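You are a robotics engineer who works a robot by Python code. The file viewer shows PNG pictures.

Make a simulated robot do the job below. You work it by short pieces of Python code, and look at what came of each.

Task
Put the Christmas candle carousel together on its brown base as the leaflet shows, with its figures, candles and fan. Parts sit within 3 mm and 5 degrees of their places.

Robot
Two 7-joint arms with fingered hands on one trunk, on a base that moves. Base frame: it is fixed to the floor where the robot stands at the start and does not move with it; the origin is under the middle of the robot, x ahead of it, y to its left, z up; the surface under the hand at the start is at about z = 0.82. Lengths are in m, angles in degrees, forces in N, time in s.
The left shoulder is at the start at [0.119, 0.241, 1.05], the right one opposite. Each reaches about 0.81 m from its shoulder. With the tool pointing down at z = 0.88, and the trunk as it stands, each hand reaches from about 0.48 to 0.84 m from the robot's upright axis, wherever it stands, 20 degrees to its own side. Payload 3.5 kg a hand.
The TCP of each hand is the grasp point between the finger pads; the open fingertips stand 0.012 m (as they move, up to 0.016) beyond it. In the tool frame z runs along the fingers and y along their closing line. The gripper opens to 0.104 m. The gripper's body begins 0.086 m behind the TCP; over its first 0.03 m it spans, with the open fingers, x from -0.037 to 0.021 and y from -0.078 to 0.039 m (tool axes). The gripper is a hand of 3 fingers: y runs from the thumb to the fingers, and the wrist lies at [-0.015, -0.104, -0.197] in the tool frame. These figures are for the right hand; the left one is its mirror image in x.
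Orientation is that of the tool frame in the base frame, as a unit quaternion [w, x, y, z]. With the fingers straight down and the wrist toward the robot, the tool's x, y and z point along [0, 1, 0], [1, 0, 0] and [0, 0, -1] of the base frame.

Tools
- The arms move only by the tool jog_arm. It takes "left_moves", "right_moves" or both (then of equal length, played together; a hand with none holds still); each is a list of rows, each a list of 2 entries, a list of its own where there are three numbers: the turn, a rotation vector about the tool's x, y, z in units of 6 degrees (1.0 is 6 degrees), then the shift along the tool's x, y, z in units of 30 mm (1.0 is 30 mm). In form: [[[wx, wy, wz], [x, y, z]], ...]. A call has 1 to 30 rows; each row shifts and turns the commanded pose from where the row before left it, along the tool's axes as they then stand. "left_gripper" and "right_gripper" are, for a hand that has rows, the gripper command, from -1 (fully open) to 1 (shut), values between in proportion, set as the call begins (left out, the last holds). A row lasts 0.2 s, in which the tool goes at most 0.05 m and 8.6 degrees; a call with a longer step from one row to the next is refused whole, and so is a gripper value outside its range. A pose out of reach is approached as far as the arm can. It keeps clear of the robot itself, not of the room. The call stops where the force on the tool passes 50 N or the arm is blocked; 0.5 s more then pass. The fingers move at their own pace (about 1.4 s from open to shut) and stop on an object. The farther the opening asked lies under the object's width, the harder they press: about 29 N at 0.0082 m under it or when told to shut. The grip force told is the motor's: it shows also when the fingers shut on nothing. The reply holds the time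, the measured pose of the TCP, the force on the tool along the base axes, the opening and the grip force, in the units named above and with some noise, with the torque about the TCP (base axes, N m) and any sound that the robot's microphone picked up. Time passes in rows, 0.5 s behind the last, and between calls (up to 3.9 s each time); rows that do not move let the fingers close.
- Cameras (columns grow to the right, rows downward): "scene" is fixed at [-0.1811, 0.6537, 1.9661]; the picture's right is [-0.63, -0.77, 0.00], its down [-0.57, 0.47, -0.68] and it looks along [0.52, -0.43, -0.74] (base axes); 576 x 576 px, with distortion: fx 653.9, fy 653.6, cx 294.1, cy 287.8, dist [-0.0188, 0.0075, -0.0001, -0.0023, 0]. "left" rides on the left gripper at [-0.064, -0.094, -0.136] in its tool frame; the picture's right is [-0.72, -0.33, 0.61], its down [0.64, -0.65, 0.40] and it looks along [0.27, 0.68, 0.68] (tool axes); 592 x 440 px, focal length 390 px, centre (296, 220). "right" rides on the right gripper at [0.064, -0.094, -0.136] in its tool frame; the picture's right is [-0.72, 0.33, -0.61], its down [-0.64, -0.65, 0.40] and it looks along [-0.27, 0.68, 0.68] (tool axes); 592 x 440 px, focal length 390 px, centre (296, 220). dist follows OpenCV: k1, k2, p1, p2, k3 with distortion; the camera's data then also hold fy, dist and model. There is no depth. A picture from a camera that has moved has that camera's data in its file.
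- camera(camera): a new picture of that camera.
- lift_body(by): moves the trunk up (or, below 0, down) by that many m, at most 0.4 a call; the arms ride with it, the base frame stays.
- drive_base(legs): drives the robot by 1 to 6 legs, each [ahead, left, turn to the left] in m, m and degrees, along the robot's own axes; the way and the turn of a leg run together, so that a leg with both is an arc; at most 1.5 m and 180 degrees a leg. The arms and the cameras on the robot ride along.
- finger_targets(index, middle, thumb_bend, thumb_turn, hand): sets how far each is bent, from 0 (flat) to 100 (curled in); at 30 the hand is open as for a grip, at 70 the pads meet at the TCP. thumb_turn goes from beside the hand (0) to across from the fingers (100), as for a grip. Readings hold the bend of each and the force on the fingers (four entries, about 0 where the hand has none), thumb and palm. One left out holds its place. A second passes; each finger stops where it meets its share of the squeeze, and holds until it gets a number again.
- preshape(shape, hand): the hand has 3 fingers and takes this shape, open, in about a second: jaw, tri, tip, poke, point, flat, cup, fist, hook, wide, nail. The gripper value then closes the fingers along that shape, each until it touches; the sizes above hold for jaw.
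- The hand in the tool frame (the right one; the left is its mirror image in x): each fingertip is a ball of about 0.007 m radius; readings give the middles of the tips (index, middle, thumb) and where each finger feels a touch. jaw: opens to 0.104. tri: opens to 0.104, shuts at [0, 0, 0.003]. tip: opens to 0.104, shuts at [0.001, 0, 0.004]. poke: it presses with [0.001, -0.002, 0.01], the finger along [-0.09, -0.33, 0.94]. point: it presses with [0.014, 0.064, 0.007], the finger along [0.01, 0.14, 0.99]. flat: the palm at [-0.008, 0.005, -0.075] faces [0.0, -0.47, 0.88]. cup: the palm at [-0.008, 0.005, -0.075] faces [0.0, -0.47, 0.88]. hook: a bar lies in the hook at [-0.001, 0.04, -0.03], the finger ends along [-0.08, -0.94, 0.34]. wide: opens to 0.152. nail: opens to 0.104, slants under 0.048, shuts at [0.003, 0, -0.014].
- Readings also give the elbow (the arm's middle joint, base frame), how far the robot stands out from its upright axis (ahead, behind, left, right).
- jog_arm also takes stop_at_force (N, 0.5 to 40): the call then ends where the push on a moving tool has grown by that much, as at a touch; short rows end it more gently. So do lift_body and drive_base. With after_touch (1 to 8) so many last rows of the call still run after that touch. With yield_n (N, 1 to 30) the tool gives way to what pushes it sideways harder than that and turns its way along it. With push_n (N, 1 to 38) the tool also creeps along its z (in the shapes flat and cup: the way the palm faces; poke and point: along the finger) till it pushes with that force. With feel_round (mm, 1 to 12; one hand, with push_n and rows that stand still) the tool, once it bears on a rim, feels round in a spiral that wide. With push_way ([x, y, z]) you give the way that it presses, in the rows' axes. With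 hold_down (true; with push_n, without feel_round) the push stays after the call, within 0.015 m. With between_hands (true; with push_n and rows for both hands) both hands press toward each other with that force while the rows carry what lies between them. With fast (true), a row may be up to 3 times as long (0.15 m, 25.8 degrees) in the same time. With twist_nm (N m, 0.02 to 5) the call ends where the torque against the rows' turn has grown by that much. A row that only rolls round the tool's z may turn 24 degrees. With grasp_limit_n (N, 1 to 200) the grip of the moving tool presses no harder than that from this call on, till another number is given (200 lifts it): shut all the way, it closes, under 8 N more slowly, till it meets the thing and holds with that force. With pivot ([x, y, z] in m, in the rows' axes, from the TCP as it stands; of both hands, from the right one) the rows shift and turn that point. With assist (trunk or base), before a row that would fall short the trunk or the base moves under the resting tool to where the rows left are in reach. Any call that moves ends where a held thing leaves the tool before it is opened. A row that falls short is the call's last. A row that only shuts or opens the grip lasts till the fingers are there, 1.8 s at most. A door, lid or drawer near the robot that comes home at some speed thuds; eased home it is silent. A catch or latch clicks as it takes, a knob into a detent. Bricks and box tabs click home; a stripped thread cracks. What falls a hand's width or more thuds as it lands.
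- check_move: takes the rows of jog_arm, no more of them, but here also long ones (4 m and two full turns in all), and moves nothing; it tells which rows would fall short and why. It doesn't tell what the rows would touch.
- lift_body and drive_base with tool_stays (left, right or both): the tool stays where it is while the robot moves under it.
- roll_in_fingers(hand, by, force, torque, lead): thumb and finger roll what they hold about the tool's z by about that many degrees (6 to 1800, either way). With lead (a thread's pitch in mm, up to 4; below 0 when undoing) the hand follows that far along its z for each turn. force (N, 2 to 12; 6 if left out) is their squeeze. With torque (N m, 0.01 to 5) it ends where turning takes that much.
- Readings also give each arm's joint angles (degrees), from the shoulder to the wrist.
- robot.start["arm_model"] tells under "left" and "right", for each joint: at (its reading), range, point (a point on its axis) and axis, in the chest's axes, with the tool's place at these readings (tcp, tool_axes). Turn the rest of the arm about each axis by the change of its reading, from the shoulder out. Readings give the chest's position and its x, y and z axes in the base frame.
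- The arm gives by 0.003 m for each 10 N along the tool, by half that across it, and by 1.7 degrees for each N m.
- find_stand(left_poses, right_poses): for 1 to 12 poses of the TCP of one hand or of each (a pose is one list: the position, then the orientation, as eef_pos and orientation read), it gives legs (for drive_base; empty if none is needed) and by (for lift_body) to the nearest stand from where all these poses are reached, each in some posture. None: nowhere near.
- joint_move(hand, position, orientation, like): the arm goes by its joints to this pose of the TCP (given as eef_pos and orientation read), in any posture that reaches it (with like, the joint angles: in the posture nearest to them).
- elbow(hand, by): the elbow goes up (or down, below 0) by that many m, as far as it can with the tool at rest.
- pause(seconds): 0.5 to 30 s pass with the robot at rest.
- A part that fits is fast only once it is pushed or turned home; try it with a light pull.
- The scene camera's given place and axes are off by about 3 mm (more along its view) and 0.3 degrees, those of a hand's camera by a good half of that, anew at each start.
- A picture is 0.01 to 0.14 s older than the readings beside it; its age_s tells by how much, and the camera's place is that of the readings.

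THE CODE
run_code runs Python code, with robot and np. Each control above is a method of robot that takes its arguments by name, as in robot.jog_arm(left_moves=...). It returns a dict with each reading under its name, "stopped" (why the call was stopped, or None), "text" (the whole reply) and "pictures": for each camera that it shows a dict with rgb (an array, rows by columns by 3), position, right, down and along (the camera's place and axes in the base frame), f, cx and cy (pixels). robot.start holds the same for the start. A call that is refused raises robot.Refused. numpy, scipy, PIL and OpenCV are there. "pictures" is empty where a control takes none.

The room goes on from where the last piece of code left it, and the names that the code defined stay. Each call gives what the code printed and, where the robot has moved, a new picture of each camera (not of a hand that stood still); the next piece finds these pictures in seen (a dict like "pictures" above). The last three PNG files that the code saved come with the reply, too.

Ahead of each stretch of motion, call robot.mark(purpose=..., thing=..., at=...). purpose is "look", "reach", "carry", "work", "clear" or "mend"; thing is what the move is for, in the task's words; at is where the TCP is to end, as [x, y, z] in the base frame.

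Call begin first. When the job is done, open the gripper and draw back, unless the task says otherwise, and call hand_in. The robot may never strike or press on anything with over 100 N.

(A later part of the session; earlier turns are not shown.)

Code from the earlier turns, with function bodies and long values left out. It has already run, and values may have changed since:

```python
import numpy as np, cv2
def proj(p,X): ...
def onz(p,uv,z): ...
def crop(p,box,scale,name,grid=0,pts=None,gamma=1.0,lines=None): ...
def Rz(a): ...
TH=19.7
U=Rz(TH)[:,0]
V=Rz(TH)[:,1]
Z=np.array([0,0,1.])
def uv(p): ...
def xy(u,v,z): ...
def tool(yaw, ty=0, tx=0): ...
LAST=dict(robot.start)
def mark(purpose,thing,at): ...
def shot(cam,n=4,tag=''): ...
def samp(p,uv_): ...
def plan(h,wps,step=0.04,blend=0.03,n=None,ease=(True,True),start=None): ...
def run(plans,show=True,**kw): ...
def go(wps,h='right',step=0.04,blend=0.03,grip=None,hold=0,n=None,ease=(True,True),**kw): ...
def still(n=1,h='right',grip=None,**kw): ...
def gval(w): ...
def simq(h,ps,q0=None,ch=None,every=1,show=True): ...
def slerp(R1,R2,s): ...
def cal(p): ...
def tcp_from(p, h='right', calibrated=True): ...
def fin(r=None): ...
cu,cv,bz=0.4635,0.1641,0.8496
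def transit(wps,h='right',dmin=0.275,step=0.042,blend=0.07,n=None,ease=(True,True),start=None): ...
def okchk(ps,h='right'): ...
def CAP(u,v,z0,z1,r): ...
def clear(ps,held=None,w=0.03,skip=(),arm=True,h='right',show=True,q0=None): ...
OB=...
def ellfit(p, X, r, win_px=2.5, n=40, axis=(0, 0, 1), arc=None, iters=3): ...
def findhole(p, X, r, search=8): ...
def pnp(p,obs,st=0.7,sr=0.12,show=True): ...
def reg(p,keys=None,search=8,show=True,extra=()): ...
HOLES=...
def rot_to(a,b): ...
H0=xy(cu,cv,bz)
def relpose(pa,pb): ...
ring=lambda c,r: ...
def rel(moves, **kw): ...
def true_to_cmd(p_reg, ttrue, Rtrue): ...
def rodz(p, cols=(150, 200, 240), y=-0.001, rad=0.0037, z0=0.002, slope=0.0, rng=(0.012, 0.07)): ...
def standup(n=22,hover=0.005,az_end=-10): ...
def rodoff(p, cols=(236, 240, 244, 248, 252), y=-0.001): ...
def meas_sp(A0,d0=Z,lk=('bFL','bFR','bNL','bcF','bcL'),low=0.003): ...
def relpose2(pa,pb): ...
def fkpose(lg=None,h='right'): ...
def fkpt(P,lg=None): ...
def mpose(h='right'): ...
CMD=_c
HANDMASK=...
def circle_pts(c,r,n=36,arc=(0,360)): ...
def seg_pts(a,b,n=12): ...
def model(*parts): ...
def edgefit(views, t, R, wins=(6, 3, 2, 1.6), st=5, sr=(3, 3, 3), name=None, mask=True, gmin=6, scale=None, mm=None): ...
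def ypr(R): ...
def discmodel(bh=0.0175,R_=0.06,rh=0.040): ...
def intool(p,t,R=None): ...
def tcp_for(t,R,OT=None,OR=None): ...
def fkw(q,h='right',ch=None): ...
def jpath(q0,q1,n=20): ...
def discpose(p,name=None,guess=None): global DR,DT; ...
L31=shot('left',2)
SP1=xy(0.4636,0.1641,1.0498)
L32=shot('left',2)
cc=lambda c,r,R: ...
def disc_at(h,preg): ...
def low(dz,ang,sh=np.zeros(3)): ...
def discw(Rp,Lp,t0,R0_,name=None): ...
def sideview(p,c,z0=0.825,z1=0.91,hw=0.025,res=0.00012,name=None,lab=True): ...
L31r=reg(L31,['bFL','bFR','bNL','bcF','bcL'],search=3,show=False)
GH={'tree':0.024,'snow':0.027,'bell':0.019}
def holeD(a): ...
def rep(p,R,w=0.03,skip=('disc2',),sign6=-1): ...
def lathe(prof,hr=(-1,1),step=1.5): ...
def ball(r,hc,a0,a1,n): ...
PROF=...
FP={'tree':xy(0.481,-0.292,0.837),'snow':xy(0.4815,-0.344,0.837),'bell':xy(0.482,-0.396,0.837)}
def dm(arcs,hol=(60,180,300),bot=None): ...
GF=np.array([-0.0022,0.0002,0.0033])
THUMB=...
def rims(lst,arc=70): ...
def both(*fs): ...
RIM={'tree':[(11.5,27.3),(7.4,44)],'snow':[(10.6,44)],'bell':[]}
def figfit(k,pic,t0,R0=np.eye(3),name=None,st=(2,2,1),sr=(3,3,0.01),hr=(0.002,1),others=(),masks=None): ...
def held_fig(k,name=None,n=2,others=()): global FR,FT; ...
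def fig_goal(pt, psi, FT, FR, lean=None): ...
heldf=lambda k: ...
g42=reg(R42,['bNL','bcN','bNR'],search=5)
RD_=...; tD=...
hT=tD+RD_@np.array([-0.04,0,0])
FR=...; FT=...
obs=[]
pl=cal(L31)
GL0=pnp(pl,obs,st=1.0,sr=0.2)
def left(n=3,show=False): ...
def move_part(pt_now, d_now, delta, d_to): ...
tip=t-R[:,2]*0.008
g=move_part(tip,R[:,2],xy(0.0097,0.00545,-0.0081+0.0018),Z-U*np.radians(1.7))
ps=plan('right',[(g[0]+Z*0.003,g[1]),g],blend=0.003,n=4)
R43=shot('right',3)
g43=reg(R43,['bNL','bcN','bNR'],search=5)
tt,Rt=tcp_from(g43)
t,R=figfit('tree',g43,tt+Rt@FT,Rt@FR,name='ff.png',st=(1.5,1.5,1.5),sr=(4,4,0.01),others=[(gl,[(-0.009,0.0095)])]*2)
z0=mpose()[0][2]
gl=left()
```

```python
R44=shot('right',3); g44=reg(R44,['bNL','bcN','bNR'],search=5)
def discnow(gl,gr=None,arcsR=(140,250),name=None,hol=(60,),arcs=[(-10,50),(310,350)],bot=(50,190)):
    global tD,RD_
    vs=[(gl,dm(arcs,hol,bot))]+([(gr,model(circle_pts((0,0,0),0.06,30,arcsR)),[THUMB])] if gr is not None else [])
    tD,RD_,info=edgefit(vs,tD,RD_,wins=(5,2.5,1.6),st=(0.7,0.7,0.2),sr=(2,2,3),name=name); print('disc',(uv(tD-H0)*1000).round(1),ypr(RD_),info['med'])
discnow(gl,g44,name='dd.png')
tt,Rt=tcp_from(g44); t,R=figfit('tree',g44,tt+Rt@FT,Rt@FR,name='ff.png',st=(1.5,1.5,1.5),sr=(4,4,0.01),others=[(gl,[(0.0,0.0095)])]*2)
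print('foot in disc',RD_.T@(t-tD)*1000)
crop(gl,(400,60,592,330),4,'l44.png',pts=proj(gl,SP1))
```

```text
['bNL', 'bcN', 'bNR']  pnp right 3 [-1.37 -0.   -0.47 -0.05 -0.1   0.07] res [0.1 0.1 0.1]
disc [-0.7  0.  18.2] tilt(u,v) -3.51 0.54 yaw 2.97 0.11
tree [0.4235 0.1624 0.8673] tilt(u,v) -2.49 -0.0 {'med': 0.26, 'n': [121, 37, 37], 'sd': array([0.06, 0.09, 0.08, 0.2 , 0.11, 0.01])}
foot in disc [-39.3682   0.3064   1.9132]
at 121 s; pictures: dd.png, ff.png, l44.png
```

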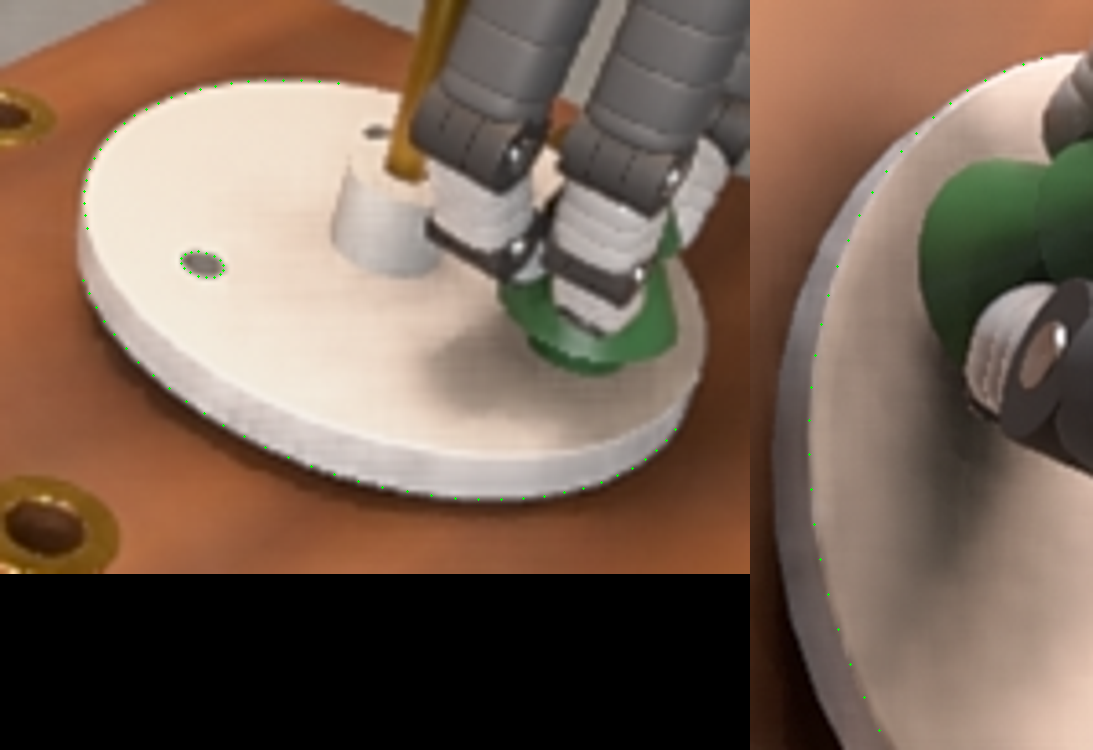

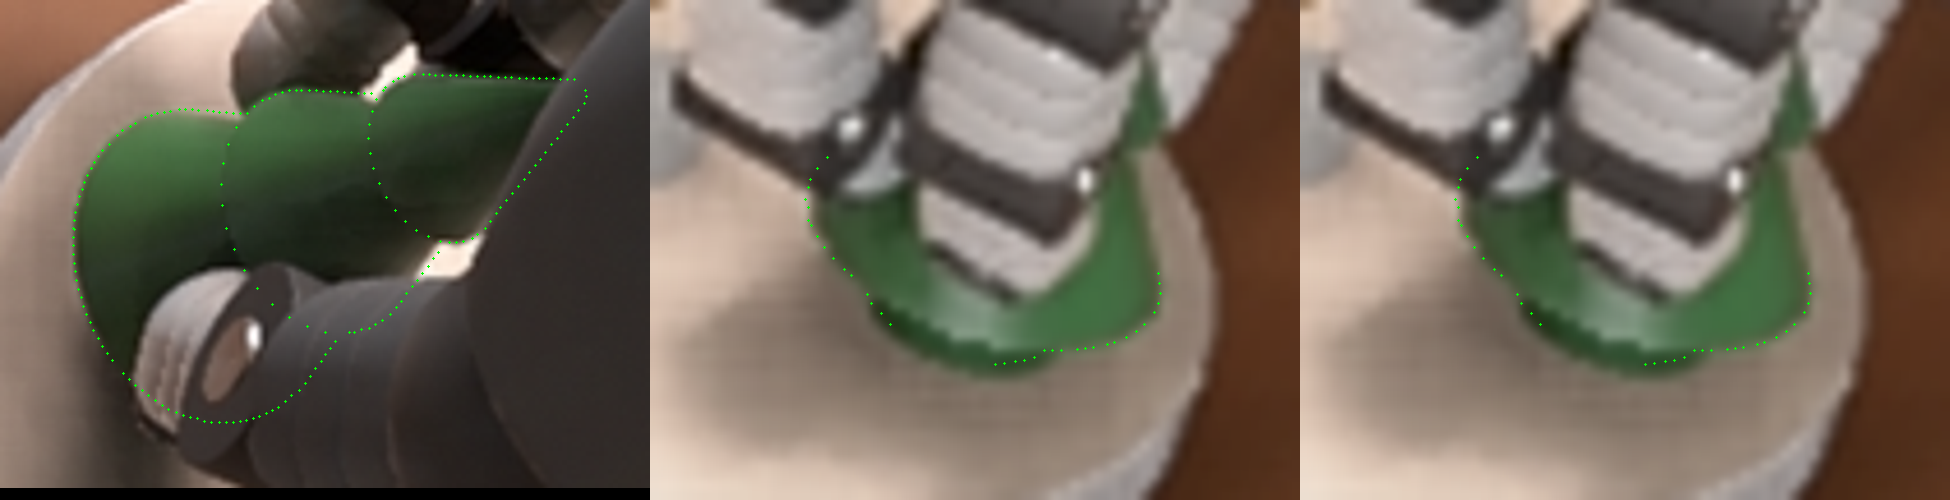

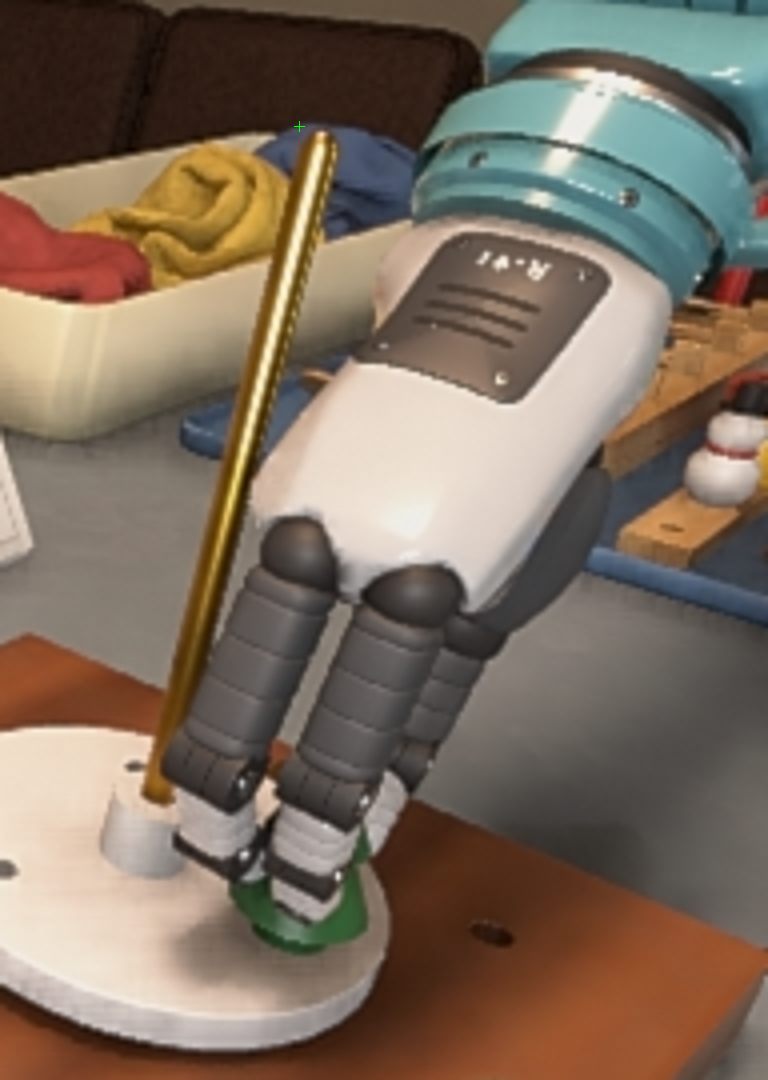

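```python
OB['tree']=CAP(cu-0.04,cv-0.002,0.868,0.932,0.012)
p0,R0=CMD['right']; st=(p0+Z*0.003,R0)
Rs_=tool(TH-20,0); gs=FP['snow']+xy(-0.001,0.0003,0)+Z*GH['snow']-Rs_@GF
wps=[(p0+xy(-0.004,0,0.03),R0),(p0+xy(-0.015,-0.005,0.075),R0),(xy(0.46,-0.06,0.975),slerp(R0,Rs_,0.4)),(gs+Z*0.095+V*0.02,Rs_),(gs+Z*0.033,Rs_)]
ps=transit(wps,start=st,blend=0.035); print(len(ps)); simq('right',ps,every=3); clear(ps,w=0.038,skip=('snow',)); okchk([st]+ps)
```

```text
21
0 [0.419 0.162 0.912] [ 63.  32. -68. 106.  61. -62.  -1.] err 0.000 self 0.119 elbow [ 0.4  -0.22  1.07]
3 [0.42  0.103 0.97 ] [ 65.  43. -62. 122.  61. -69.  14.] err 0.000 self 0.138 elbow [ 0.4  -0.27  1.1 ]
6 [0.446 0.004 0.973] [ 58.  62. -56. 133.  56. -68.  30.] err 0.000 self 0.161 elbow [ 0.36 -0.37  1.13]
9 [ 0.483 -0.088  0.974] [ 52.  79. -52. 134.  54. -62.  43.] err 0.000 self 0.175 elbow [ 0.31 -0.43  1.17]
12 [ 0.497 -0.174  0.97 ] [ 47.  94. -54. 135.  49. -57.  61.] err 0.000 self 0.179 elbow [ 0.26 -0.46  1.22]
15 [ 0.497 -0.258  0.966] [ 46. 105. -59. 135.  45. -54.  79.] err 0.000 self 0.176 elbow [ 0.23 -0.47  1.27]
18 [ 0.482 -0.329  0.939] [ 46. 111. -69. 132.  38. -54.  96.] err 0.000 self 0.172 elbow [ 0.21 -0.47  1.28]
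20 [ 0.481 -0.342  0.9  ] [ 44. 107. -75. 128.  30. -50. 101.] err 0.000 self 0.175 elbow [ 0.22 -0.47  1.27]
clear: hand-tree 6@0, hand-spindle 9@0, hand-blades 22@20, hand-bell 27@20, hand-disc2 32@0, hand-posts 38@20
at 121 s; pictures: scene
```

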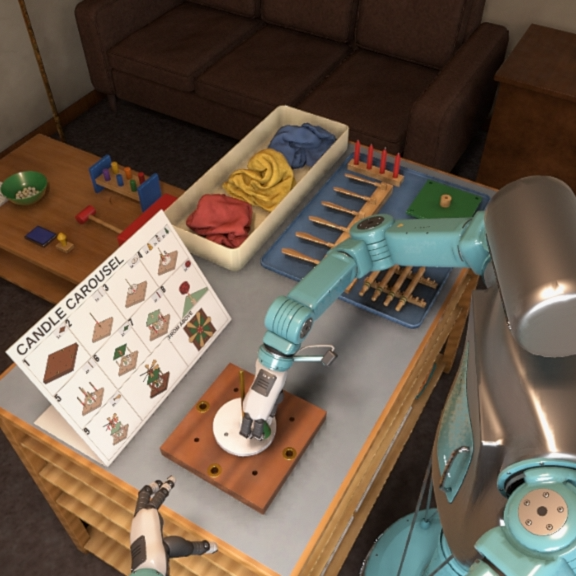

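```python
def sub(ps,k=3,start=None):
    a=start or CMD['right']; out=[]
    for b in ps:
        out+=[(a[0]+(b[0]-a[0])*s,slerp(a[1],b[1],s)) for s in (np.arange(k)+1)/k]; a=b
    return out
mark('clear','tree',ps[2][0])
r=run({'right':[(p0+Z*0.0026,R0)]},show=False); print(LAST['right_ft_force'])
up=[st,(st[0]+Z*0.001,R0)]+plan('right',wps[:2],start=st,blend=0.02,n=4,ease=(True,False))
clear(sub(up)[6:],w=0.038,arm=False)
r=run({'right':up},right_gripper=gval(0.038)); fin()
mark('reach','snowman',gs)
ps=transit(wps[2:],blend=0.04)
if okchk(ps) and clear(sub(ps),w=0.038,skip=('snow',))>0.008:
    r=run({'right':ps+[ps[-1]]}); fin()
    R45=shot('right',4); gl=left(); c45=cal(R45)
    discnow(gl,name='dd.png',arcs=[(-10,50),(200,215),(250,350)])
    t,R=figfit('tree',gl,tD+RD_@np.array([-0.04,0,0]),RD_,name='ff.png',masks=[]); print('foot in disc',RD_.T@(t-tD)*1000)
    tS,R=figfit('snow',c45,FP['snow'],st=(2,2,0.4),sr=(1,1,0.01),name='ff2.png',masks=[HANDMASK] if False else [THUMB+np.array([-12,28])*(THUMB[:,:1]<330)]); print(intool(c45,tS+R[:,2]*GH['snow'])*1000)
```

```text
[0.0, -0.9, 0.2]
clear: hand-tree 6@0, hand-spindle 7@0, hand-disc2 20@0, hand-base 38@0, hand-table 65@0, hand-lfing 141@5
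t=123.3 stopped=None
  right uv [0.4066 0.1565 0.9657] F [-0.2, 1.2, -0.2] M [0.03, 0.0, 0.0] w 0.0382 gf 0.1 q [67.6, 32.7, -64.7, 112.4, 65.2, -69.0, 3.7]
  >> right joints allow a turn about the tool's z of: [150.0, -170.0]
   right n 6 meas-cmd mm [ 0.3 -0.9 -1.4] deg [-0.05  0.21 -0.05]
  tips [[0.006, 0.0258, 0.0033], [-0.0117, 0.0258, 0.0048], [0.0003, -0.0264, 0.0034]] ff [0.0, 0.1, 0.1, 0.0, 0.0, 0.1] bend [56.0, 56.0, 56.0, 100.0] touch None
clear: hand-spindle 15@5, hand-blades 22@56, hand-tree 25@3, hand-bell 27@56, hand-posts 38@56, hand-tray 53@56
t=127.5 stopped=None
  right uv [ 0.4806 -0.3407  0.9007] F [-0.2, -0.6, -0.7] M [0.0, -0.01, 0.01] w 0.0385 gf 0.0 q [45.8, 107.6, -76.5, 128.7, 29.9, -50.3, 100.3]
  >> right joints allow a turn about the tool's z of: [110.0, -350.0]
   right n 20 meas-cmd mm [-0.6  1.   0.3] deg [-0.16 -0.02  0.09]
  tips [[0.006, 0.0258, 0.0033], [-0.0117, 0.0258, 0.0048], [0.0003, -0.0264, 0.0034]] ff [0.0, 0.0, 0.0, 0.0, 0.0, 0.1] bend [56.0, 56.0, 56.0, 100.0] touch None
disc [-0.4  0.3 18.2] tilt(u,v) -1.44 0.24 yaw 2.95 0.07
tree [0.4252 0.1556 0.8634] tilt(u,v) -1.43 0. {'med': 0.17, 'n': [101], 'sd': array([0.76, 0.92, 0.77, 0.47, 0.42, 0.01])}
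foot in disc [-38.319   -6.8048  -3.497 ]
snow [ 0.4787 -0.342   0.8402] tilt(u,v) 0.35 -0.12 {'med': 0.17, 'n': [139], 'sd': array([0.15, 0.1 , 0.35, 0.15, 0.15, 0.01])}
[-1.4856 -0.6503 34.3838]
at 128 s; pictures: scene, right, dd.png, ff.png, ff2.png
```

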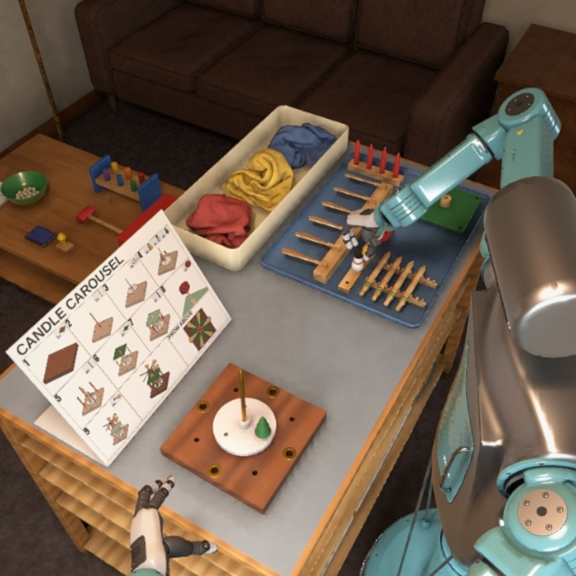

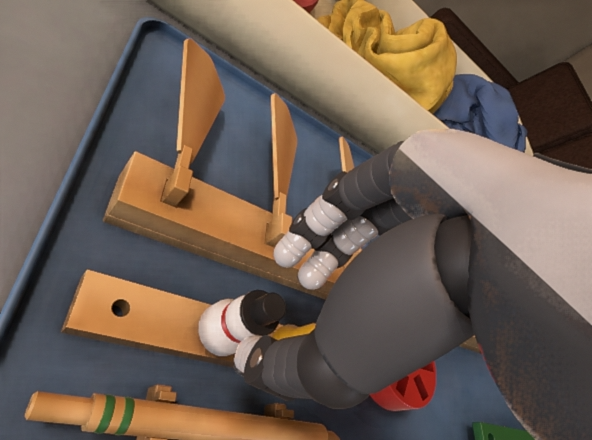

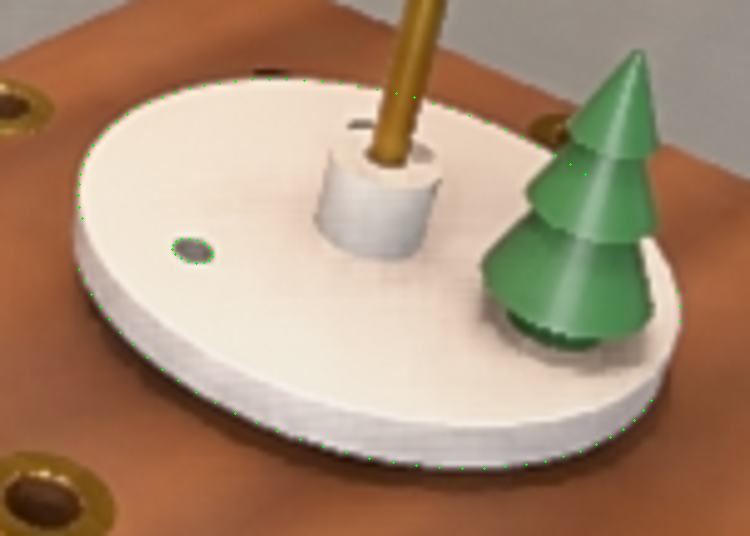

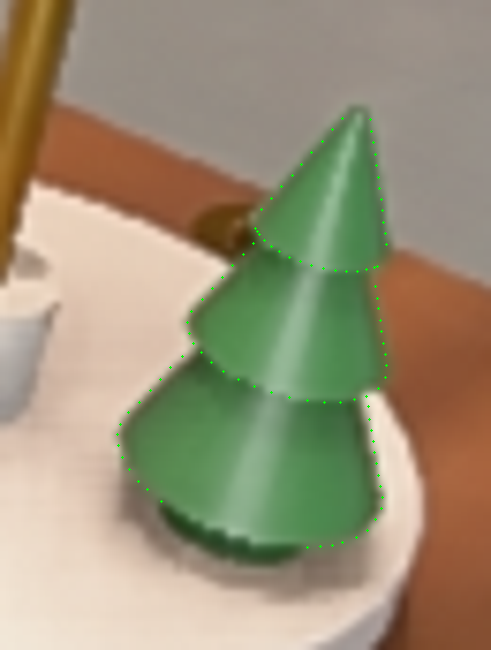

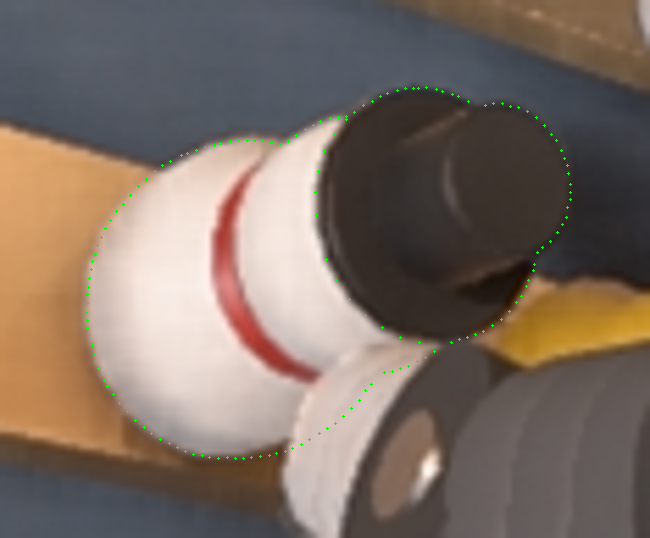

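```python
def at_z(pic,t,z): s=(pic['position'][2]-z)/(pic['position'][2]-t[2]); return pic['position']+(t-pic['position'])*s,s
tS,s=at_z(c45,tS,0.837); print(uv(tS),s)
PROF['snow']=PROF['snow'][:4]+[(a*s,b*s) for a,b in PROF['snow'][4:]]; RIM['snow']=[(10.6*s,44*s)]
GF=np.array([-0.0022,0.0008,0.0030])
g=true_to_cmd(c45,tS+Z*0.0272-Rs_@GF,Rs_); print(uv(g[0]-CMD['right'][0])*1000)
r=go(g,n=5,hold=1,stop_at_force=3); fin()
R46=shot('right',2); c46=cal(R46); t,R=figfit('snow',c46,tS,name='ff.png',sr=(1,1,0.01),masks=[THUMB+np.array([-12,28])*(THUMB[:,:1]<330)]); t,s=at_z(c46,t,0.837); a=intool(c46,t+Z*0.0272); print(a*1000)
if not r['stopped'] and np.abs(a-GF).max()<0.002:
    r=still(1,grip=1,grasp_limit_n=6); fin(); FT,FR=intool(c46,t,np.eye(3))
    mark('carry','snowman',holeD(-57)+Z*0.03); p0,R0=CMD['right']
    r=run({'right':[(p0+Z*z,R0) for z in (0.002,0.006,0.011,0.016,0.021)]},stop_at_force=6); fin()
    R47=held_fig('snow','ff2.png'); gl=left(); c=cal(R47); tt,Rt=tcp_from(c); sideview(gl,tt+Rt@FT,0.83,0.92,name='sv.png'); print(uv(tt+Rt@FT))
```

```text
[ 0.4797 -0.3434  0.837 ] 1.0160654067473938
[ -0.2497  -0.2845 -34.336 ]
t=129.5 stopped=None
  right uv [ 0.4818 -0.3408  0.8673] F [-0.1, -1.6, 0.3] M [-0.01, 0.02, 0.0] w 0.0385 gf 0.0 q [44.5, 102.9, -80.2, 125.1, 23.2, -49.7, 105.2]
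  >> right joints allow a turn about the tool's z of: [110.0, -350.0]
   right n 6 meas-cmd mm [1.3 1.1 1.1] deg [-0.3  -0.09  0.18]
  tips [[0.006, 0.0258, 0.0033], [-0.0117, 0.0258, 0.0048], [0.0003, -0.0264, 0.0034]] ff [0.0, 0.0, 0.0, 0.1, 0.0, 0.0] bend [56.0, 56.0, 56.0, 100.0] touch None
snow [ 0.4806 -0.3428  0.8361] tilt(u,v) 0.11 0.11 {'med': 0.23, 'n': [130], 'sd': array([0.17, 0.12, 0.31, 0.13, 0.15, 0.01])}
[-2.6372 -0.9441  2.491 ]
t=131.2 stopped=None
  right uv [ 0.4818 -0.3406  0.8674] F [0.2, 0.3, 0.2] M [0.0, 0.0, 0.0] w 0.0148 gf 0.1 q [44.5, 102.9, -80.2, 125.1, 23.2, -49.7, 105.2]
  >> right joints allow a turn about the tool's z of: [110.0, -350.0]
   right n 1 meas-cmd mm [1.  0.8 0.8] deg [-0.22 -0.06  0.13]
  tips [[0.0058, 0.0125, 0.0038], [-0.0107, 0.0151, 0.0037], [0.0003, -0.0168, 0.003]] ff [0.6, 0.0, 0.0, 0.0, 0.4, 0.1] bend [65.0, 64.0, 63.0, 100.0] touch [[0.0027, 0.009, 0.0041], None, [-0.0014, -0.0109, -0.0004]]
t=132.5 stopped=None
  right uv [ 0.4816 -0.3417  0.8867] F [0.2, 0.2, -0.1] M [0.0, -0.02, -0.01] w 0.0139 gf 4.1 q [45.1, 105.8, -77.6, 127.4, 27.3, -50.1, 102.2]
  >> right joints allow a turn about the tool's z of: [110.0, -350.0]
   right n 5 meas-cmd mm [0.7 0.6 0.5] deg [-0.17 -0.11  0.13]
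  tips [[0.0065, 0.0112, 0.0036], [-0.0106, 0.0141, 0.0036], [0.0001, -0.015, 0.0031]] ff [2.7, 2.0, 0.1, 0.0, 3.5, 0.0] bend [67.0, 65.0, 64.0, 100.0] touch [[0.0042, 0.0086, 0.0025], [-0.008, 0.0102, 0.0049], [-0.001, -0.0099, 0.0019]]
snow [ 0.4774 -0.3434  0.8596] tilt(u,v) 1.65 -3.98 {'med': 0.26, 'n': [93], 'sd': array([0.3 , 0.16, 0.54, 0.19, 0.24, 0.01])}
   grip pt in tool [-4.8 -0.2  3. ] axis lean x,y [-3.4  3. ]
[ 0.4774 -0.3434  0.8596]
at 133 s; pictures: scene, right, ff.png, ff2.png, sv.png
```

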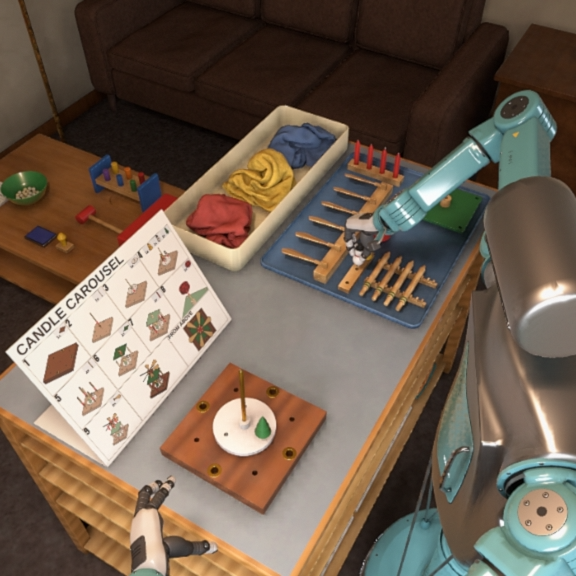

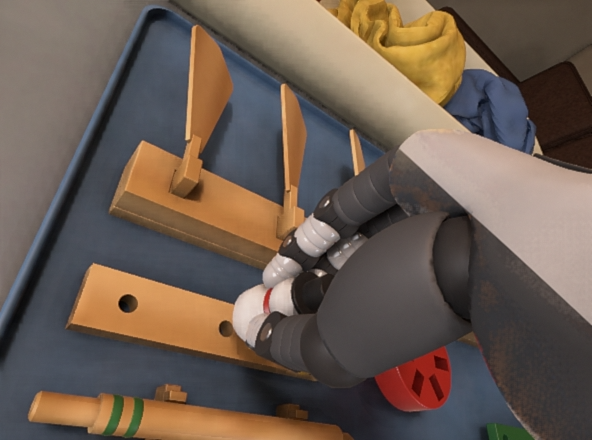

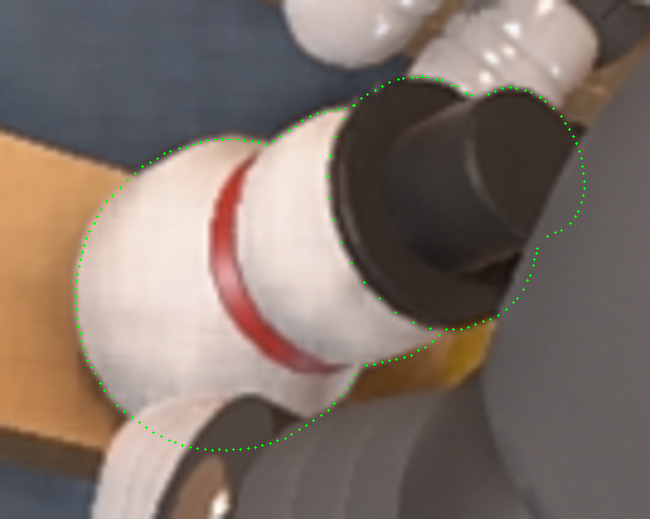

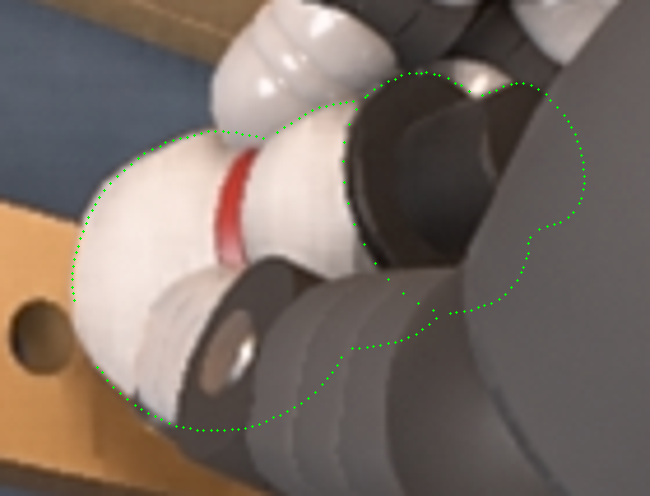

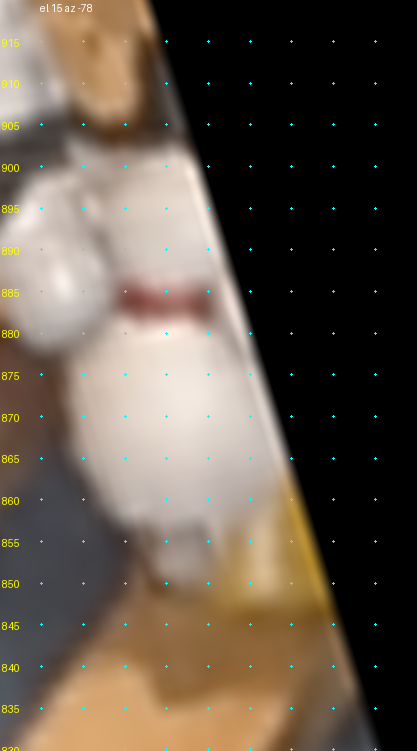

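```python
def dh(a): return tD+RD_@np.array([0.04*np.cos(np.radians(a)),0.04*np.sin(np.radians(a)),0])
hS=dh(-60); OB.pop('snow',None)
print(rep(*fig_goal(hS,30,FT,FR)))
pre=fig_goal(hS+xy(0.002,-0.004,0.021),30,FT,FR)
p0,R0=CMD['right']
wps=[(p0+Z*0.04+V*0.03,R0),(xy(0.50,-0.08,0.95),slerp(R0,pre[1],0.6)),(pre[0]+xy(0.01,-0.05,0.02),pre[1]),pre]
ps=transit(wps,blend=0.05); print(len(ps))
if okchk(ps) and clear(sub(ps)[2:],heldf('snow'),w=0.017)>0.006:
    r=run({'right':ps+[ps[-1]]}); fin()
    R48=shot('right',3); gl=left(); g48=reg(R48,['bNL','bcN','bNR','bcL','bFL','bcF','bcR'],search=5); tt,Rt=tcp_from(g48)
    t,R=figfit('snow',g48,tt+Rt@FT,Rt@FR,name='ff.png',st=(1.5,1.5,1.5),sr=(4,4,0.01),others=[(gl,[(-0.009,0.016)])]); 
    crop(gl,(390,150,510,280),8,'l48.png'); crop(g48,(100,200,400,440),4,'r48.png',pts=proj(g48,hS))
```

```text
sw 75 q [ 67.  30. -79. 110.  26. -82.  69.] m 33 self 0.12 | hand-spindle 4@0, hand-tree 28@0, hand-base 35@0, hand-table 63@0, a
14
clear: hand-spindle 8@39, held-disc2 12@39, held-spindle 25@39, held-tray 26@0, held-base 30@39, hand-blades 31@0
t=135.7 stopped=None
  right uv [0.4855 0.1319 0.9198] F [0.1, -0.1, -0.7] M [-0.01, 0.02, 0.02] w 0.0141 gf 3.8 q [64.8, 29.6, -72.2, 111.2, 26.5, -86.5, 64.6]
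  >> right joints allow a turn about the tool's z of: [120.0, -210.0]
   right n 15 meas-cmd mm [1.  1.1 0.7] deg [-0.1   0.13 -0.19]
  tips [[0.0058, 0.0111, 0.004], [-0.0106, 0.0141, 0.0036], [0.0001, -0.015, 0.0031]] ff [2.0, 2.9, 0.0, 0.1, 3.7, 0.0] bend [67.0, 65.0, 64.0, 100.0] touch [[0.0025, 0.0086, 0.0026], [-0.0082, 0.0115, 0.0043], [-0.002, -0.011, 0.0026]]
  ['bcL', 'bFL', 'bcF']  pnp right 3 [ 0.14  0.4   0.55 -0.08  0.02 -0.  ] res [0.3 0.2 0.2]
snow [0.4875 0.1268 0.8886] tilt(u,v) 0.69 -0.2 {'med': 0.41, 'n': [89, 45], 'sd': array([0.17, 0.1 , 0.19, 0.16, 0.24, 0.01])}
at 136 s; pictures: scene, right, ff.png, l48.png, r48.png
```

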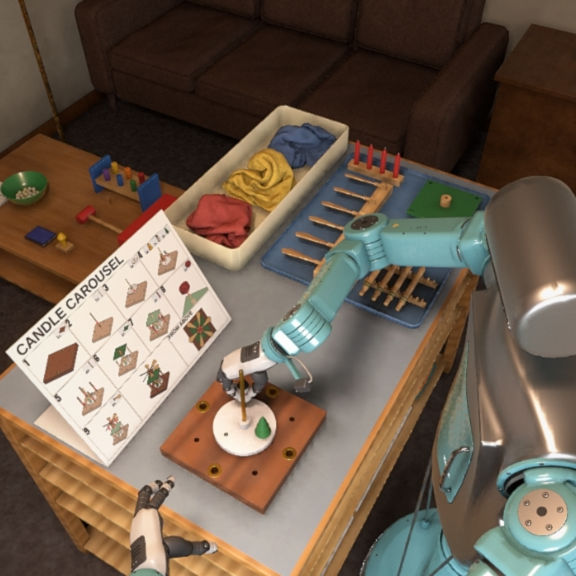

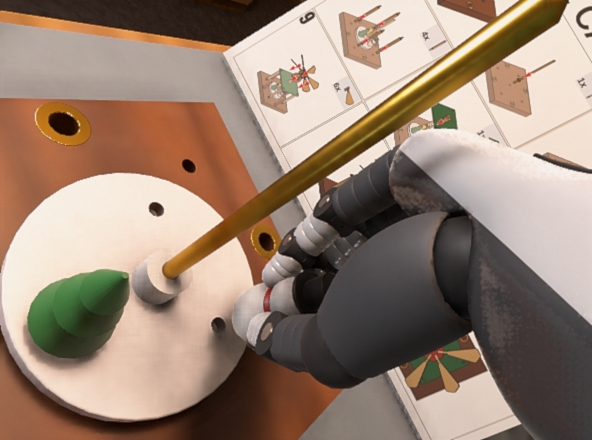

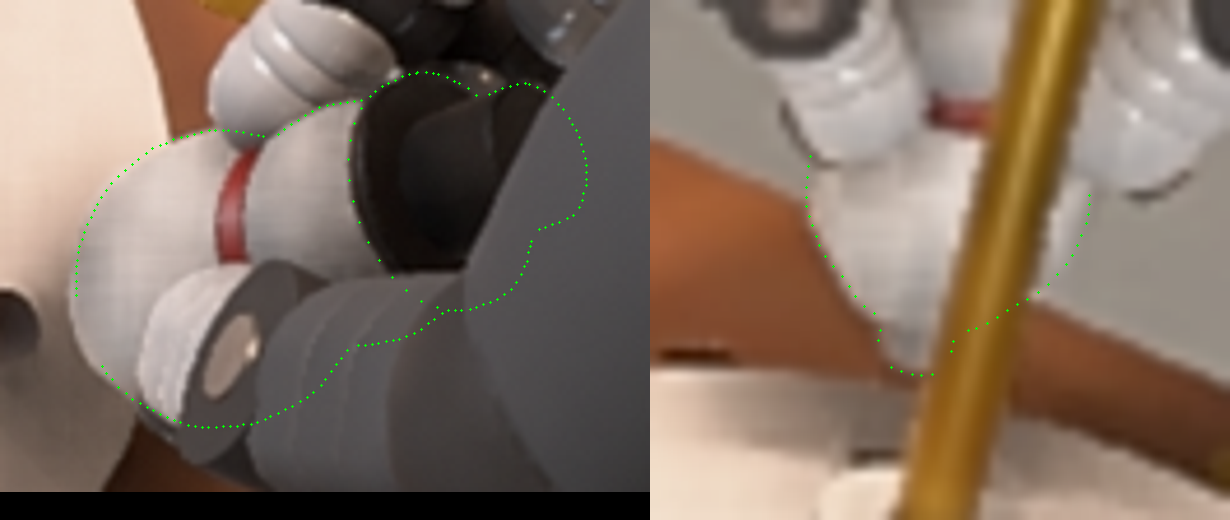

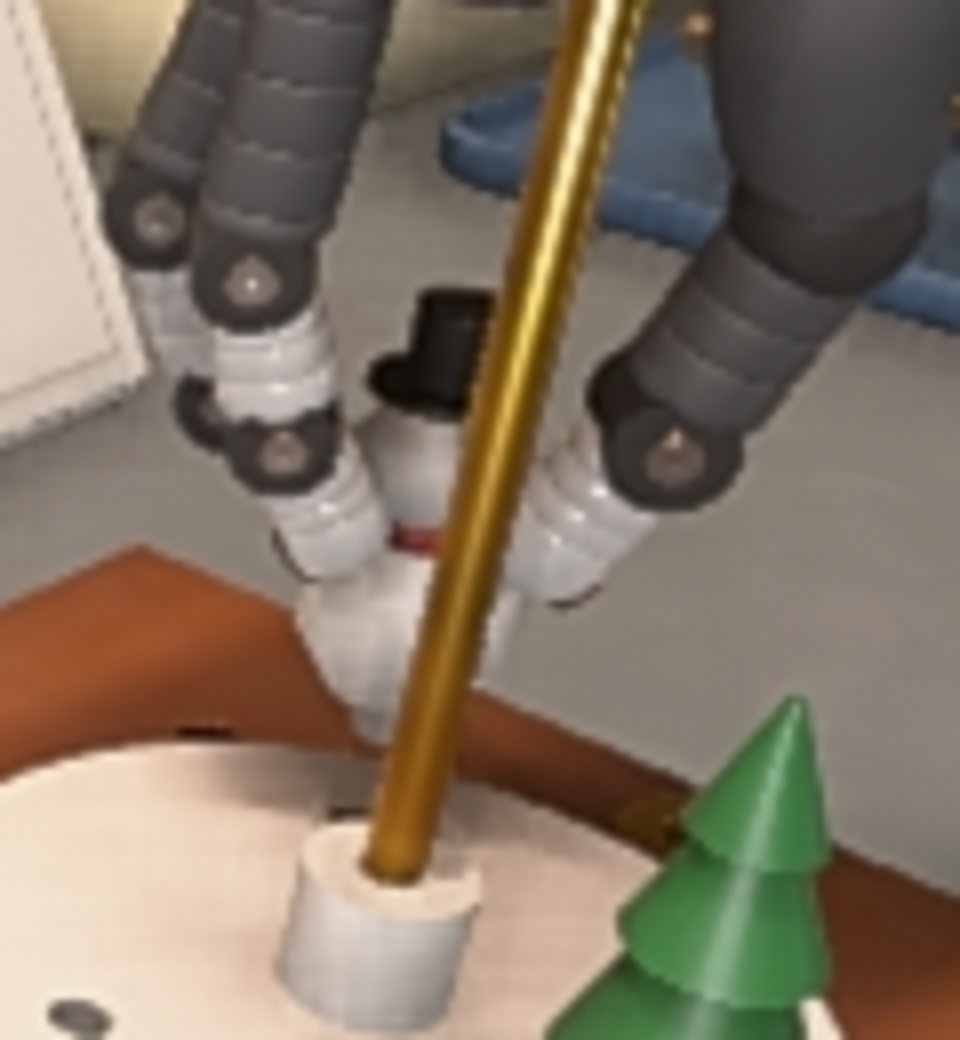

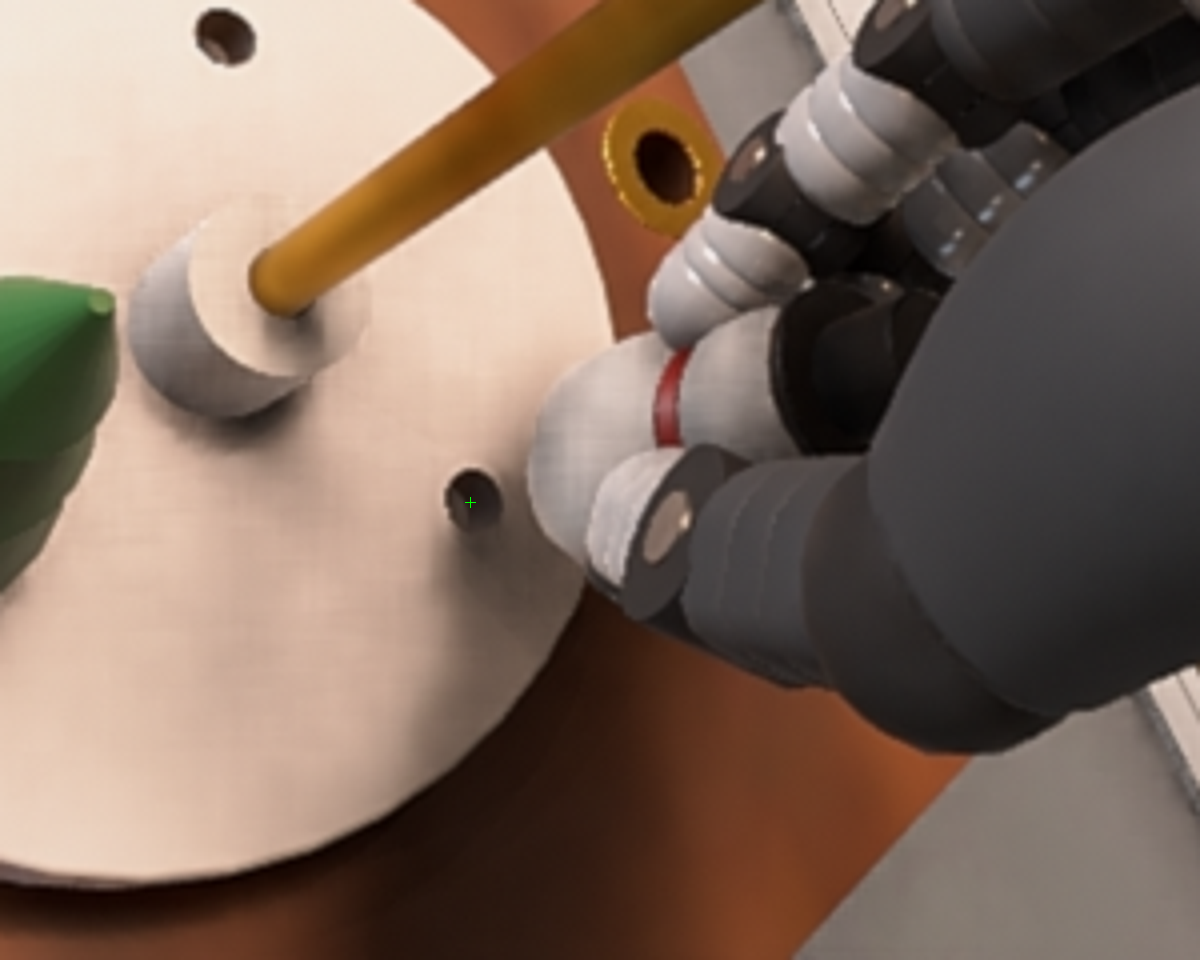

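```python
def spmask(p,lean=None,m=0.0062):
    A=H0+Z*0.03; B=H0+Z*0.205+(0 if lean is None else lean); d=np.cross(Z,A-p['position']); d/=np.linalg.norm(d)
    return proj(p,np.array([A-d*m,A+d*m,B+d*m,B-d*m]))
# scarf and brim heights from the picture in the rack
for pic,t0 in ((c45,tS),(c46,at_z(c46,figfit('snow',c46,tS,sr=(1,1,0.01),masks=[THUMB+np.array([-12,28])*(THUMB[:,:1]<330)])[0],0.837)[0])):
    c_=pic['position']-t0; a=np.arctan2(c_[1],c_[0]); e=np.array([np.cos(a),np.sin(a),0]); hs=np.arange(0.015,0.055,0.0001)
    col=np.mean([samp(pic,proj(pic,t0+0.0104*(Rz(da)@e)+np.outer(hs,Z))) for da in (-15,0,15)],0); red=col[:,0]-col[:,1]; lum=col.sum(1)
    on=hs[red>(red.max()+np.median(red))/2]; print('scarf',on.min(),on.max(),'brim',hs[np.argmax((lum<lum[180]*0.55)&(hs>0.034))])
mL=[spmask(gl,xy(-0.004,0,0)),np.array([(418,195),(438,200),(441,222),(428,224),(421,217)]),np.array([(452,200),(480,200),(480,228),(456,228)])]
```

```text
snow [ 0.4806 -0.3428  0.8361] tilt(u,v) 0.11 0.11 {'med': 0.23, 'n': [130], 'sd': array([0.17, 0.12, 0.31, 0.13, 0.15, 0.01])}
scarf 0.02669999999999993 0.030599999999999905 brim 0.04469999999999982
scarf 0.02619999999999993 0.02979999999999991 brim 0.04409999999999982
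at 136 s; pictures: none, as the robot has not moved
```

```python
RIM['snow']=[(10.75,44.4),(10.4,26.4)]
def figfit2(k,gr,gl,t0,R0,hrL,mL,name=None,st=(1.5,1.5,1.5),rimL=None,wL=2):
    mR=both(lathe(PROF[k],(0.002,1)),rims(RIM[k],45)) if RIM[k] else lathe(PROF[k],(0.002,1))
    ml=both(lathe(PROF[k],hrL,1),rims(rimL,60)) if rimL else lathe(PROF[k],hrL,1)
    t,R,info=edgefit([(gr,mR,[THUMB])]+[(gl,ml,mL)]*wL,t0,R0,wins=(3,2,1.6),st=st,sr=(4,4,0.01),name=name,scale=600,gmin=4)
    print(k,uv(t),ypr(R)[:-11],info); return t,R
t,R=figfit2('snow',g48,gl,t,R,[(-0.009,0.018),(0.034,0.06)],mL,'ff.png',rimL=[(10.75,44.4),(10.4,26.4)])
FT,FR=intool(g48,t,R); print((FT+FR[:,2]*0.027)*1000,np.degrees(FR[:2,2]))
mD=model(circle_pts((0,0,0),0.06,50,(10,100)),circle_pts((0,0,0),0.06,50,(200,300)),*[circle_pts((0.04*np.cos(np.radians(a)),0.04*np.sin(np.radians(a)),0),0.0041,16) for a in (60,300)])
tD,RD_,info=edgefit([(gl,dm([(-10,50),(200,215)],(60,),(50,190))),(g48,mD,[THUMB])],tD,RD_,wins=(4,2,1.6),st=(0.7,0.7,0.2),sr=(2,2,3),name='dd.png'); print(uv(tD-H0)*1000,ypr(RD_),info)
hS=dh(-60); px,e,_=ellfit(g48,hS,0.0041,1.8); print(uv(onz(g48,px,hS[2])-hS)*1000,e)
tip=t-R[:,2]*0.008; print('peg tip - hole',uv(tip-hS)*1000)
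```

```text
snow [0.4873 0.127  0.8885] tilt(u,v) 0.58 -0.4 {'med': 0.38, 'n': [100, 53, 53], 'sd': array([0.13, 0.09, 0.09, 0.14, 0.21, 0.01])}
[-5.0037  0.8675  3.6428] [-4.1512  3.026 ]
[-0.313   0.1396 18.0988] tilt(u,v) -1.43 0.30 yaw 3.36 {'med': 0.13, 'n': [69, 129], 'sd': array([0.08, 0.03, 0.11, 0.13, 0.09, 0.13])}
[ 0.1625 -0.1502  0.    ] 0.19085778895921893
peg tip - hole [ 2.0938 -3.8046 12.1049]
at 136 s; pictures: ff.png, dd.png
```

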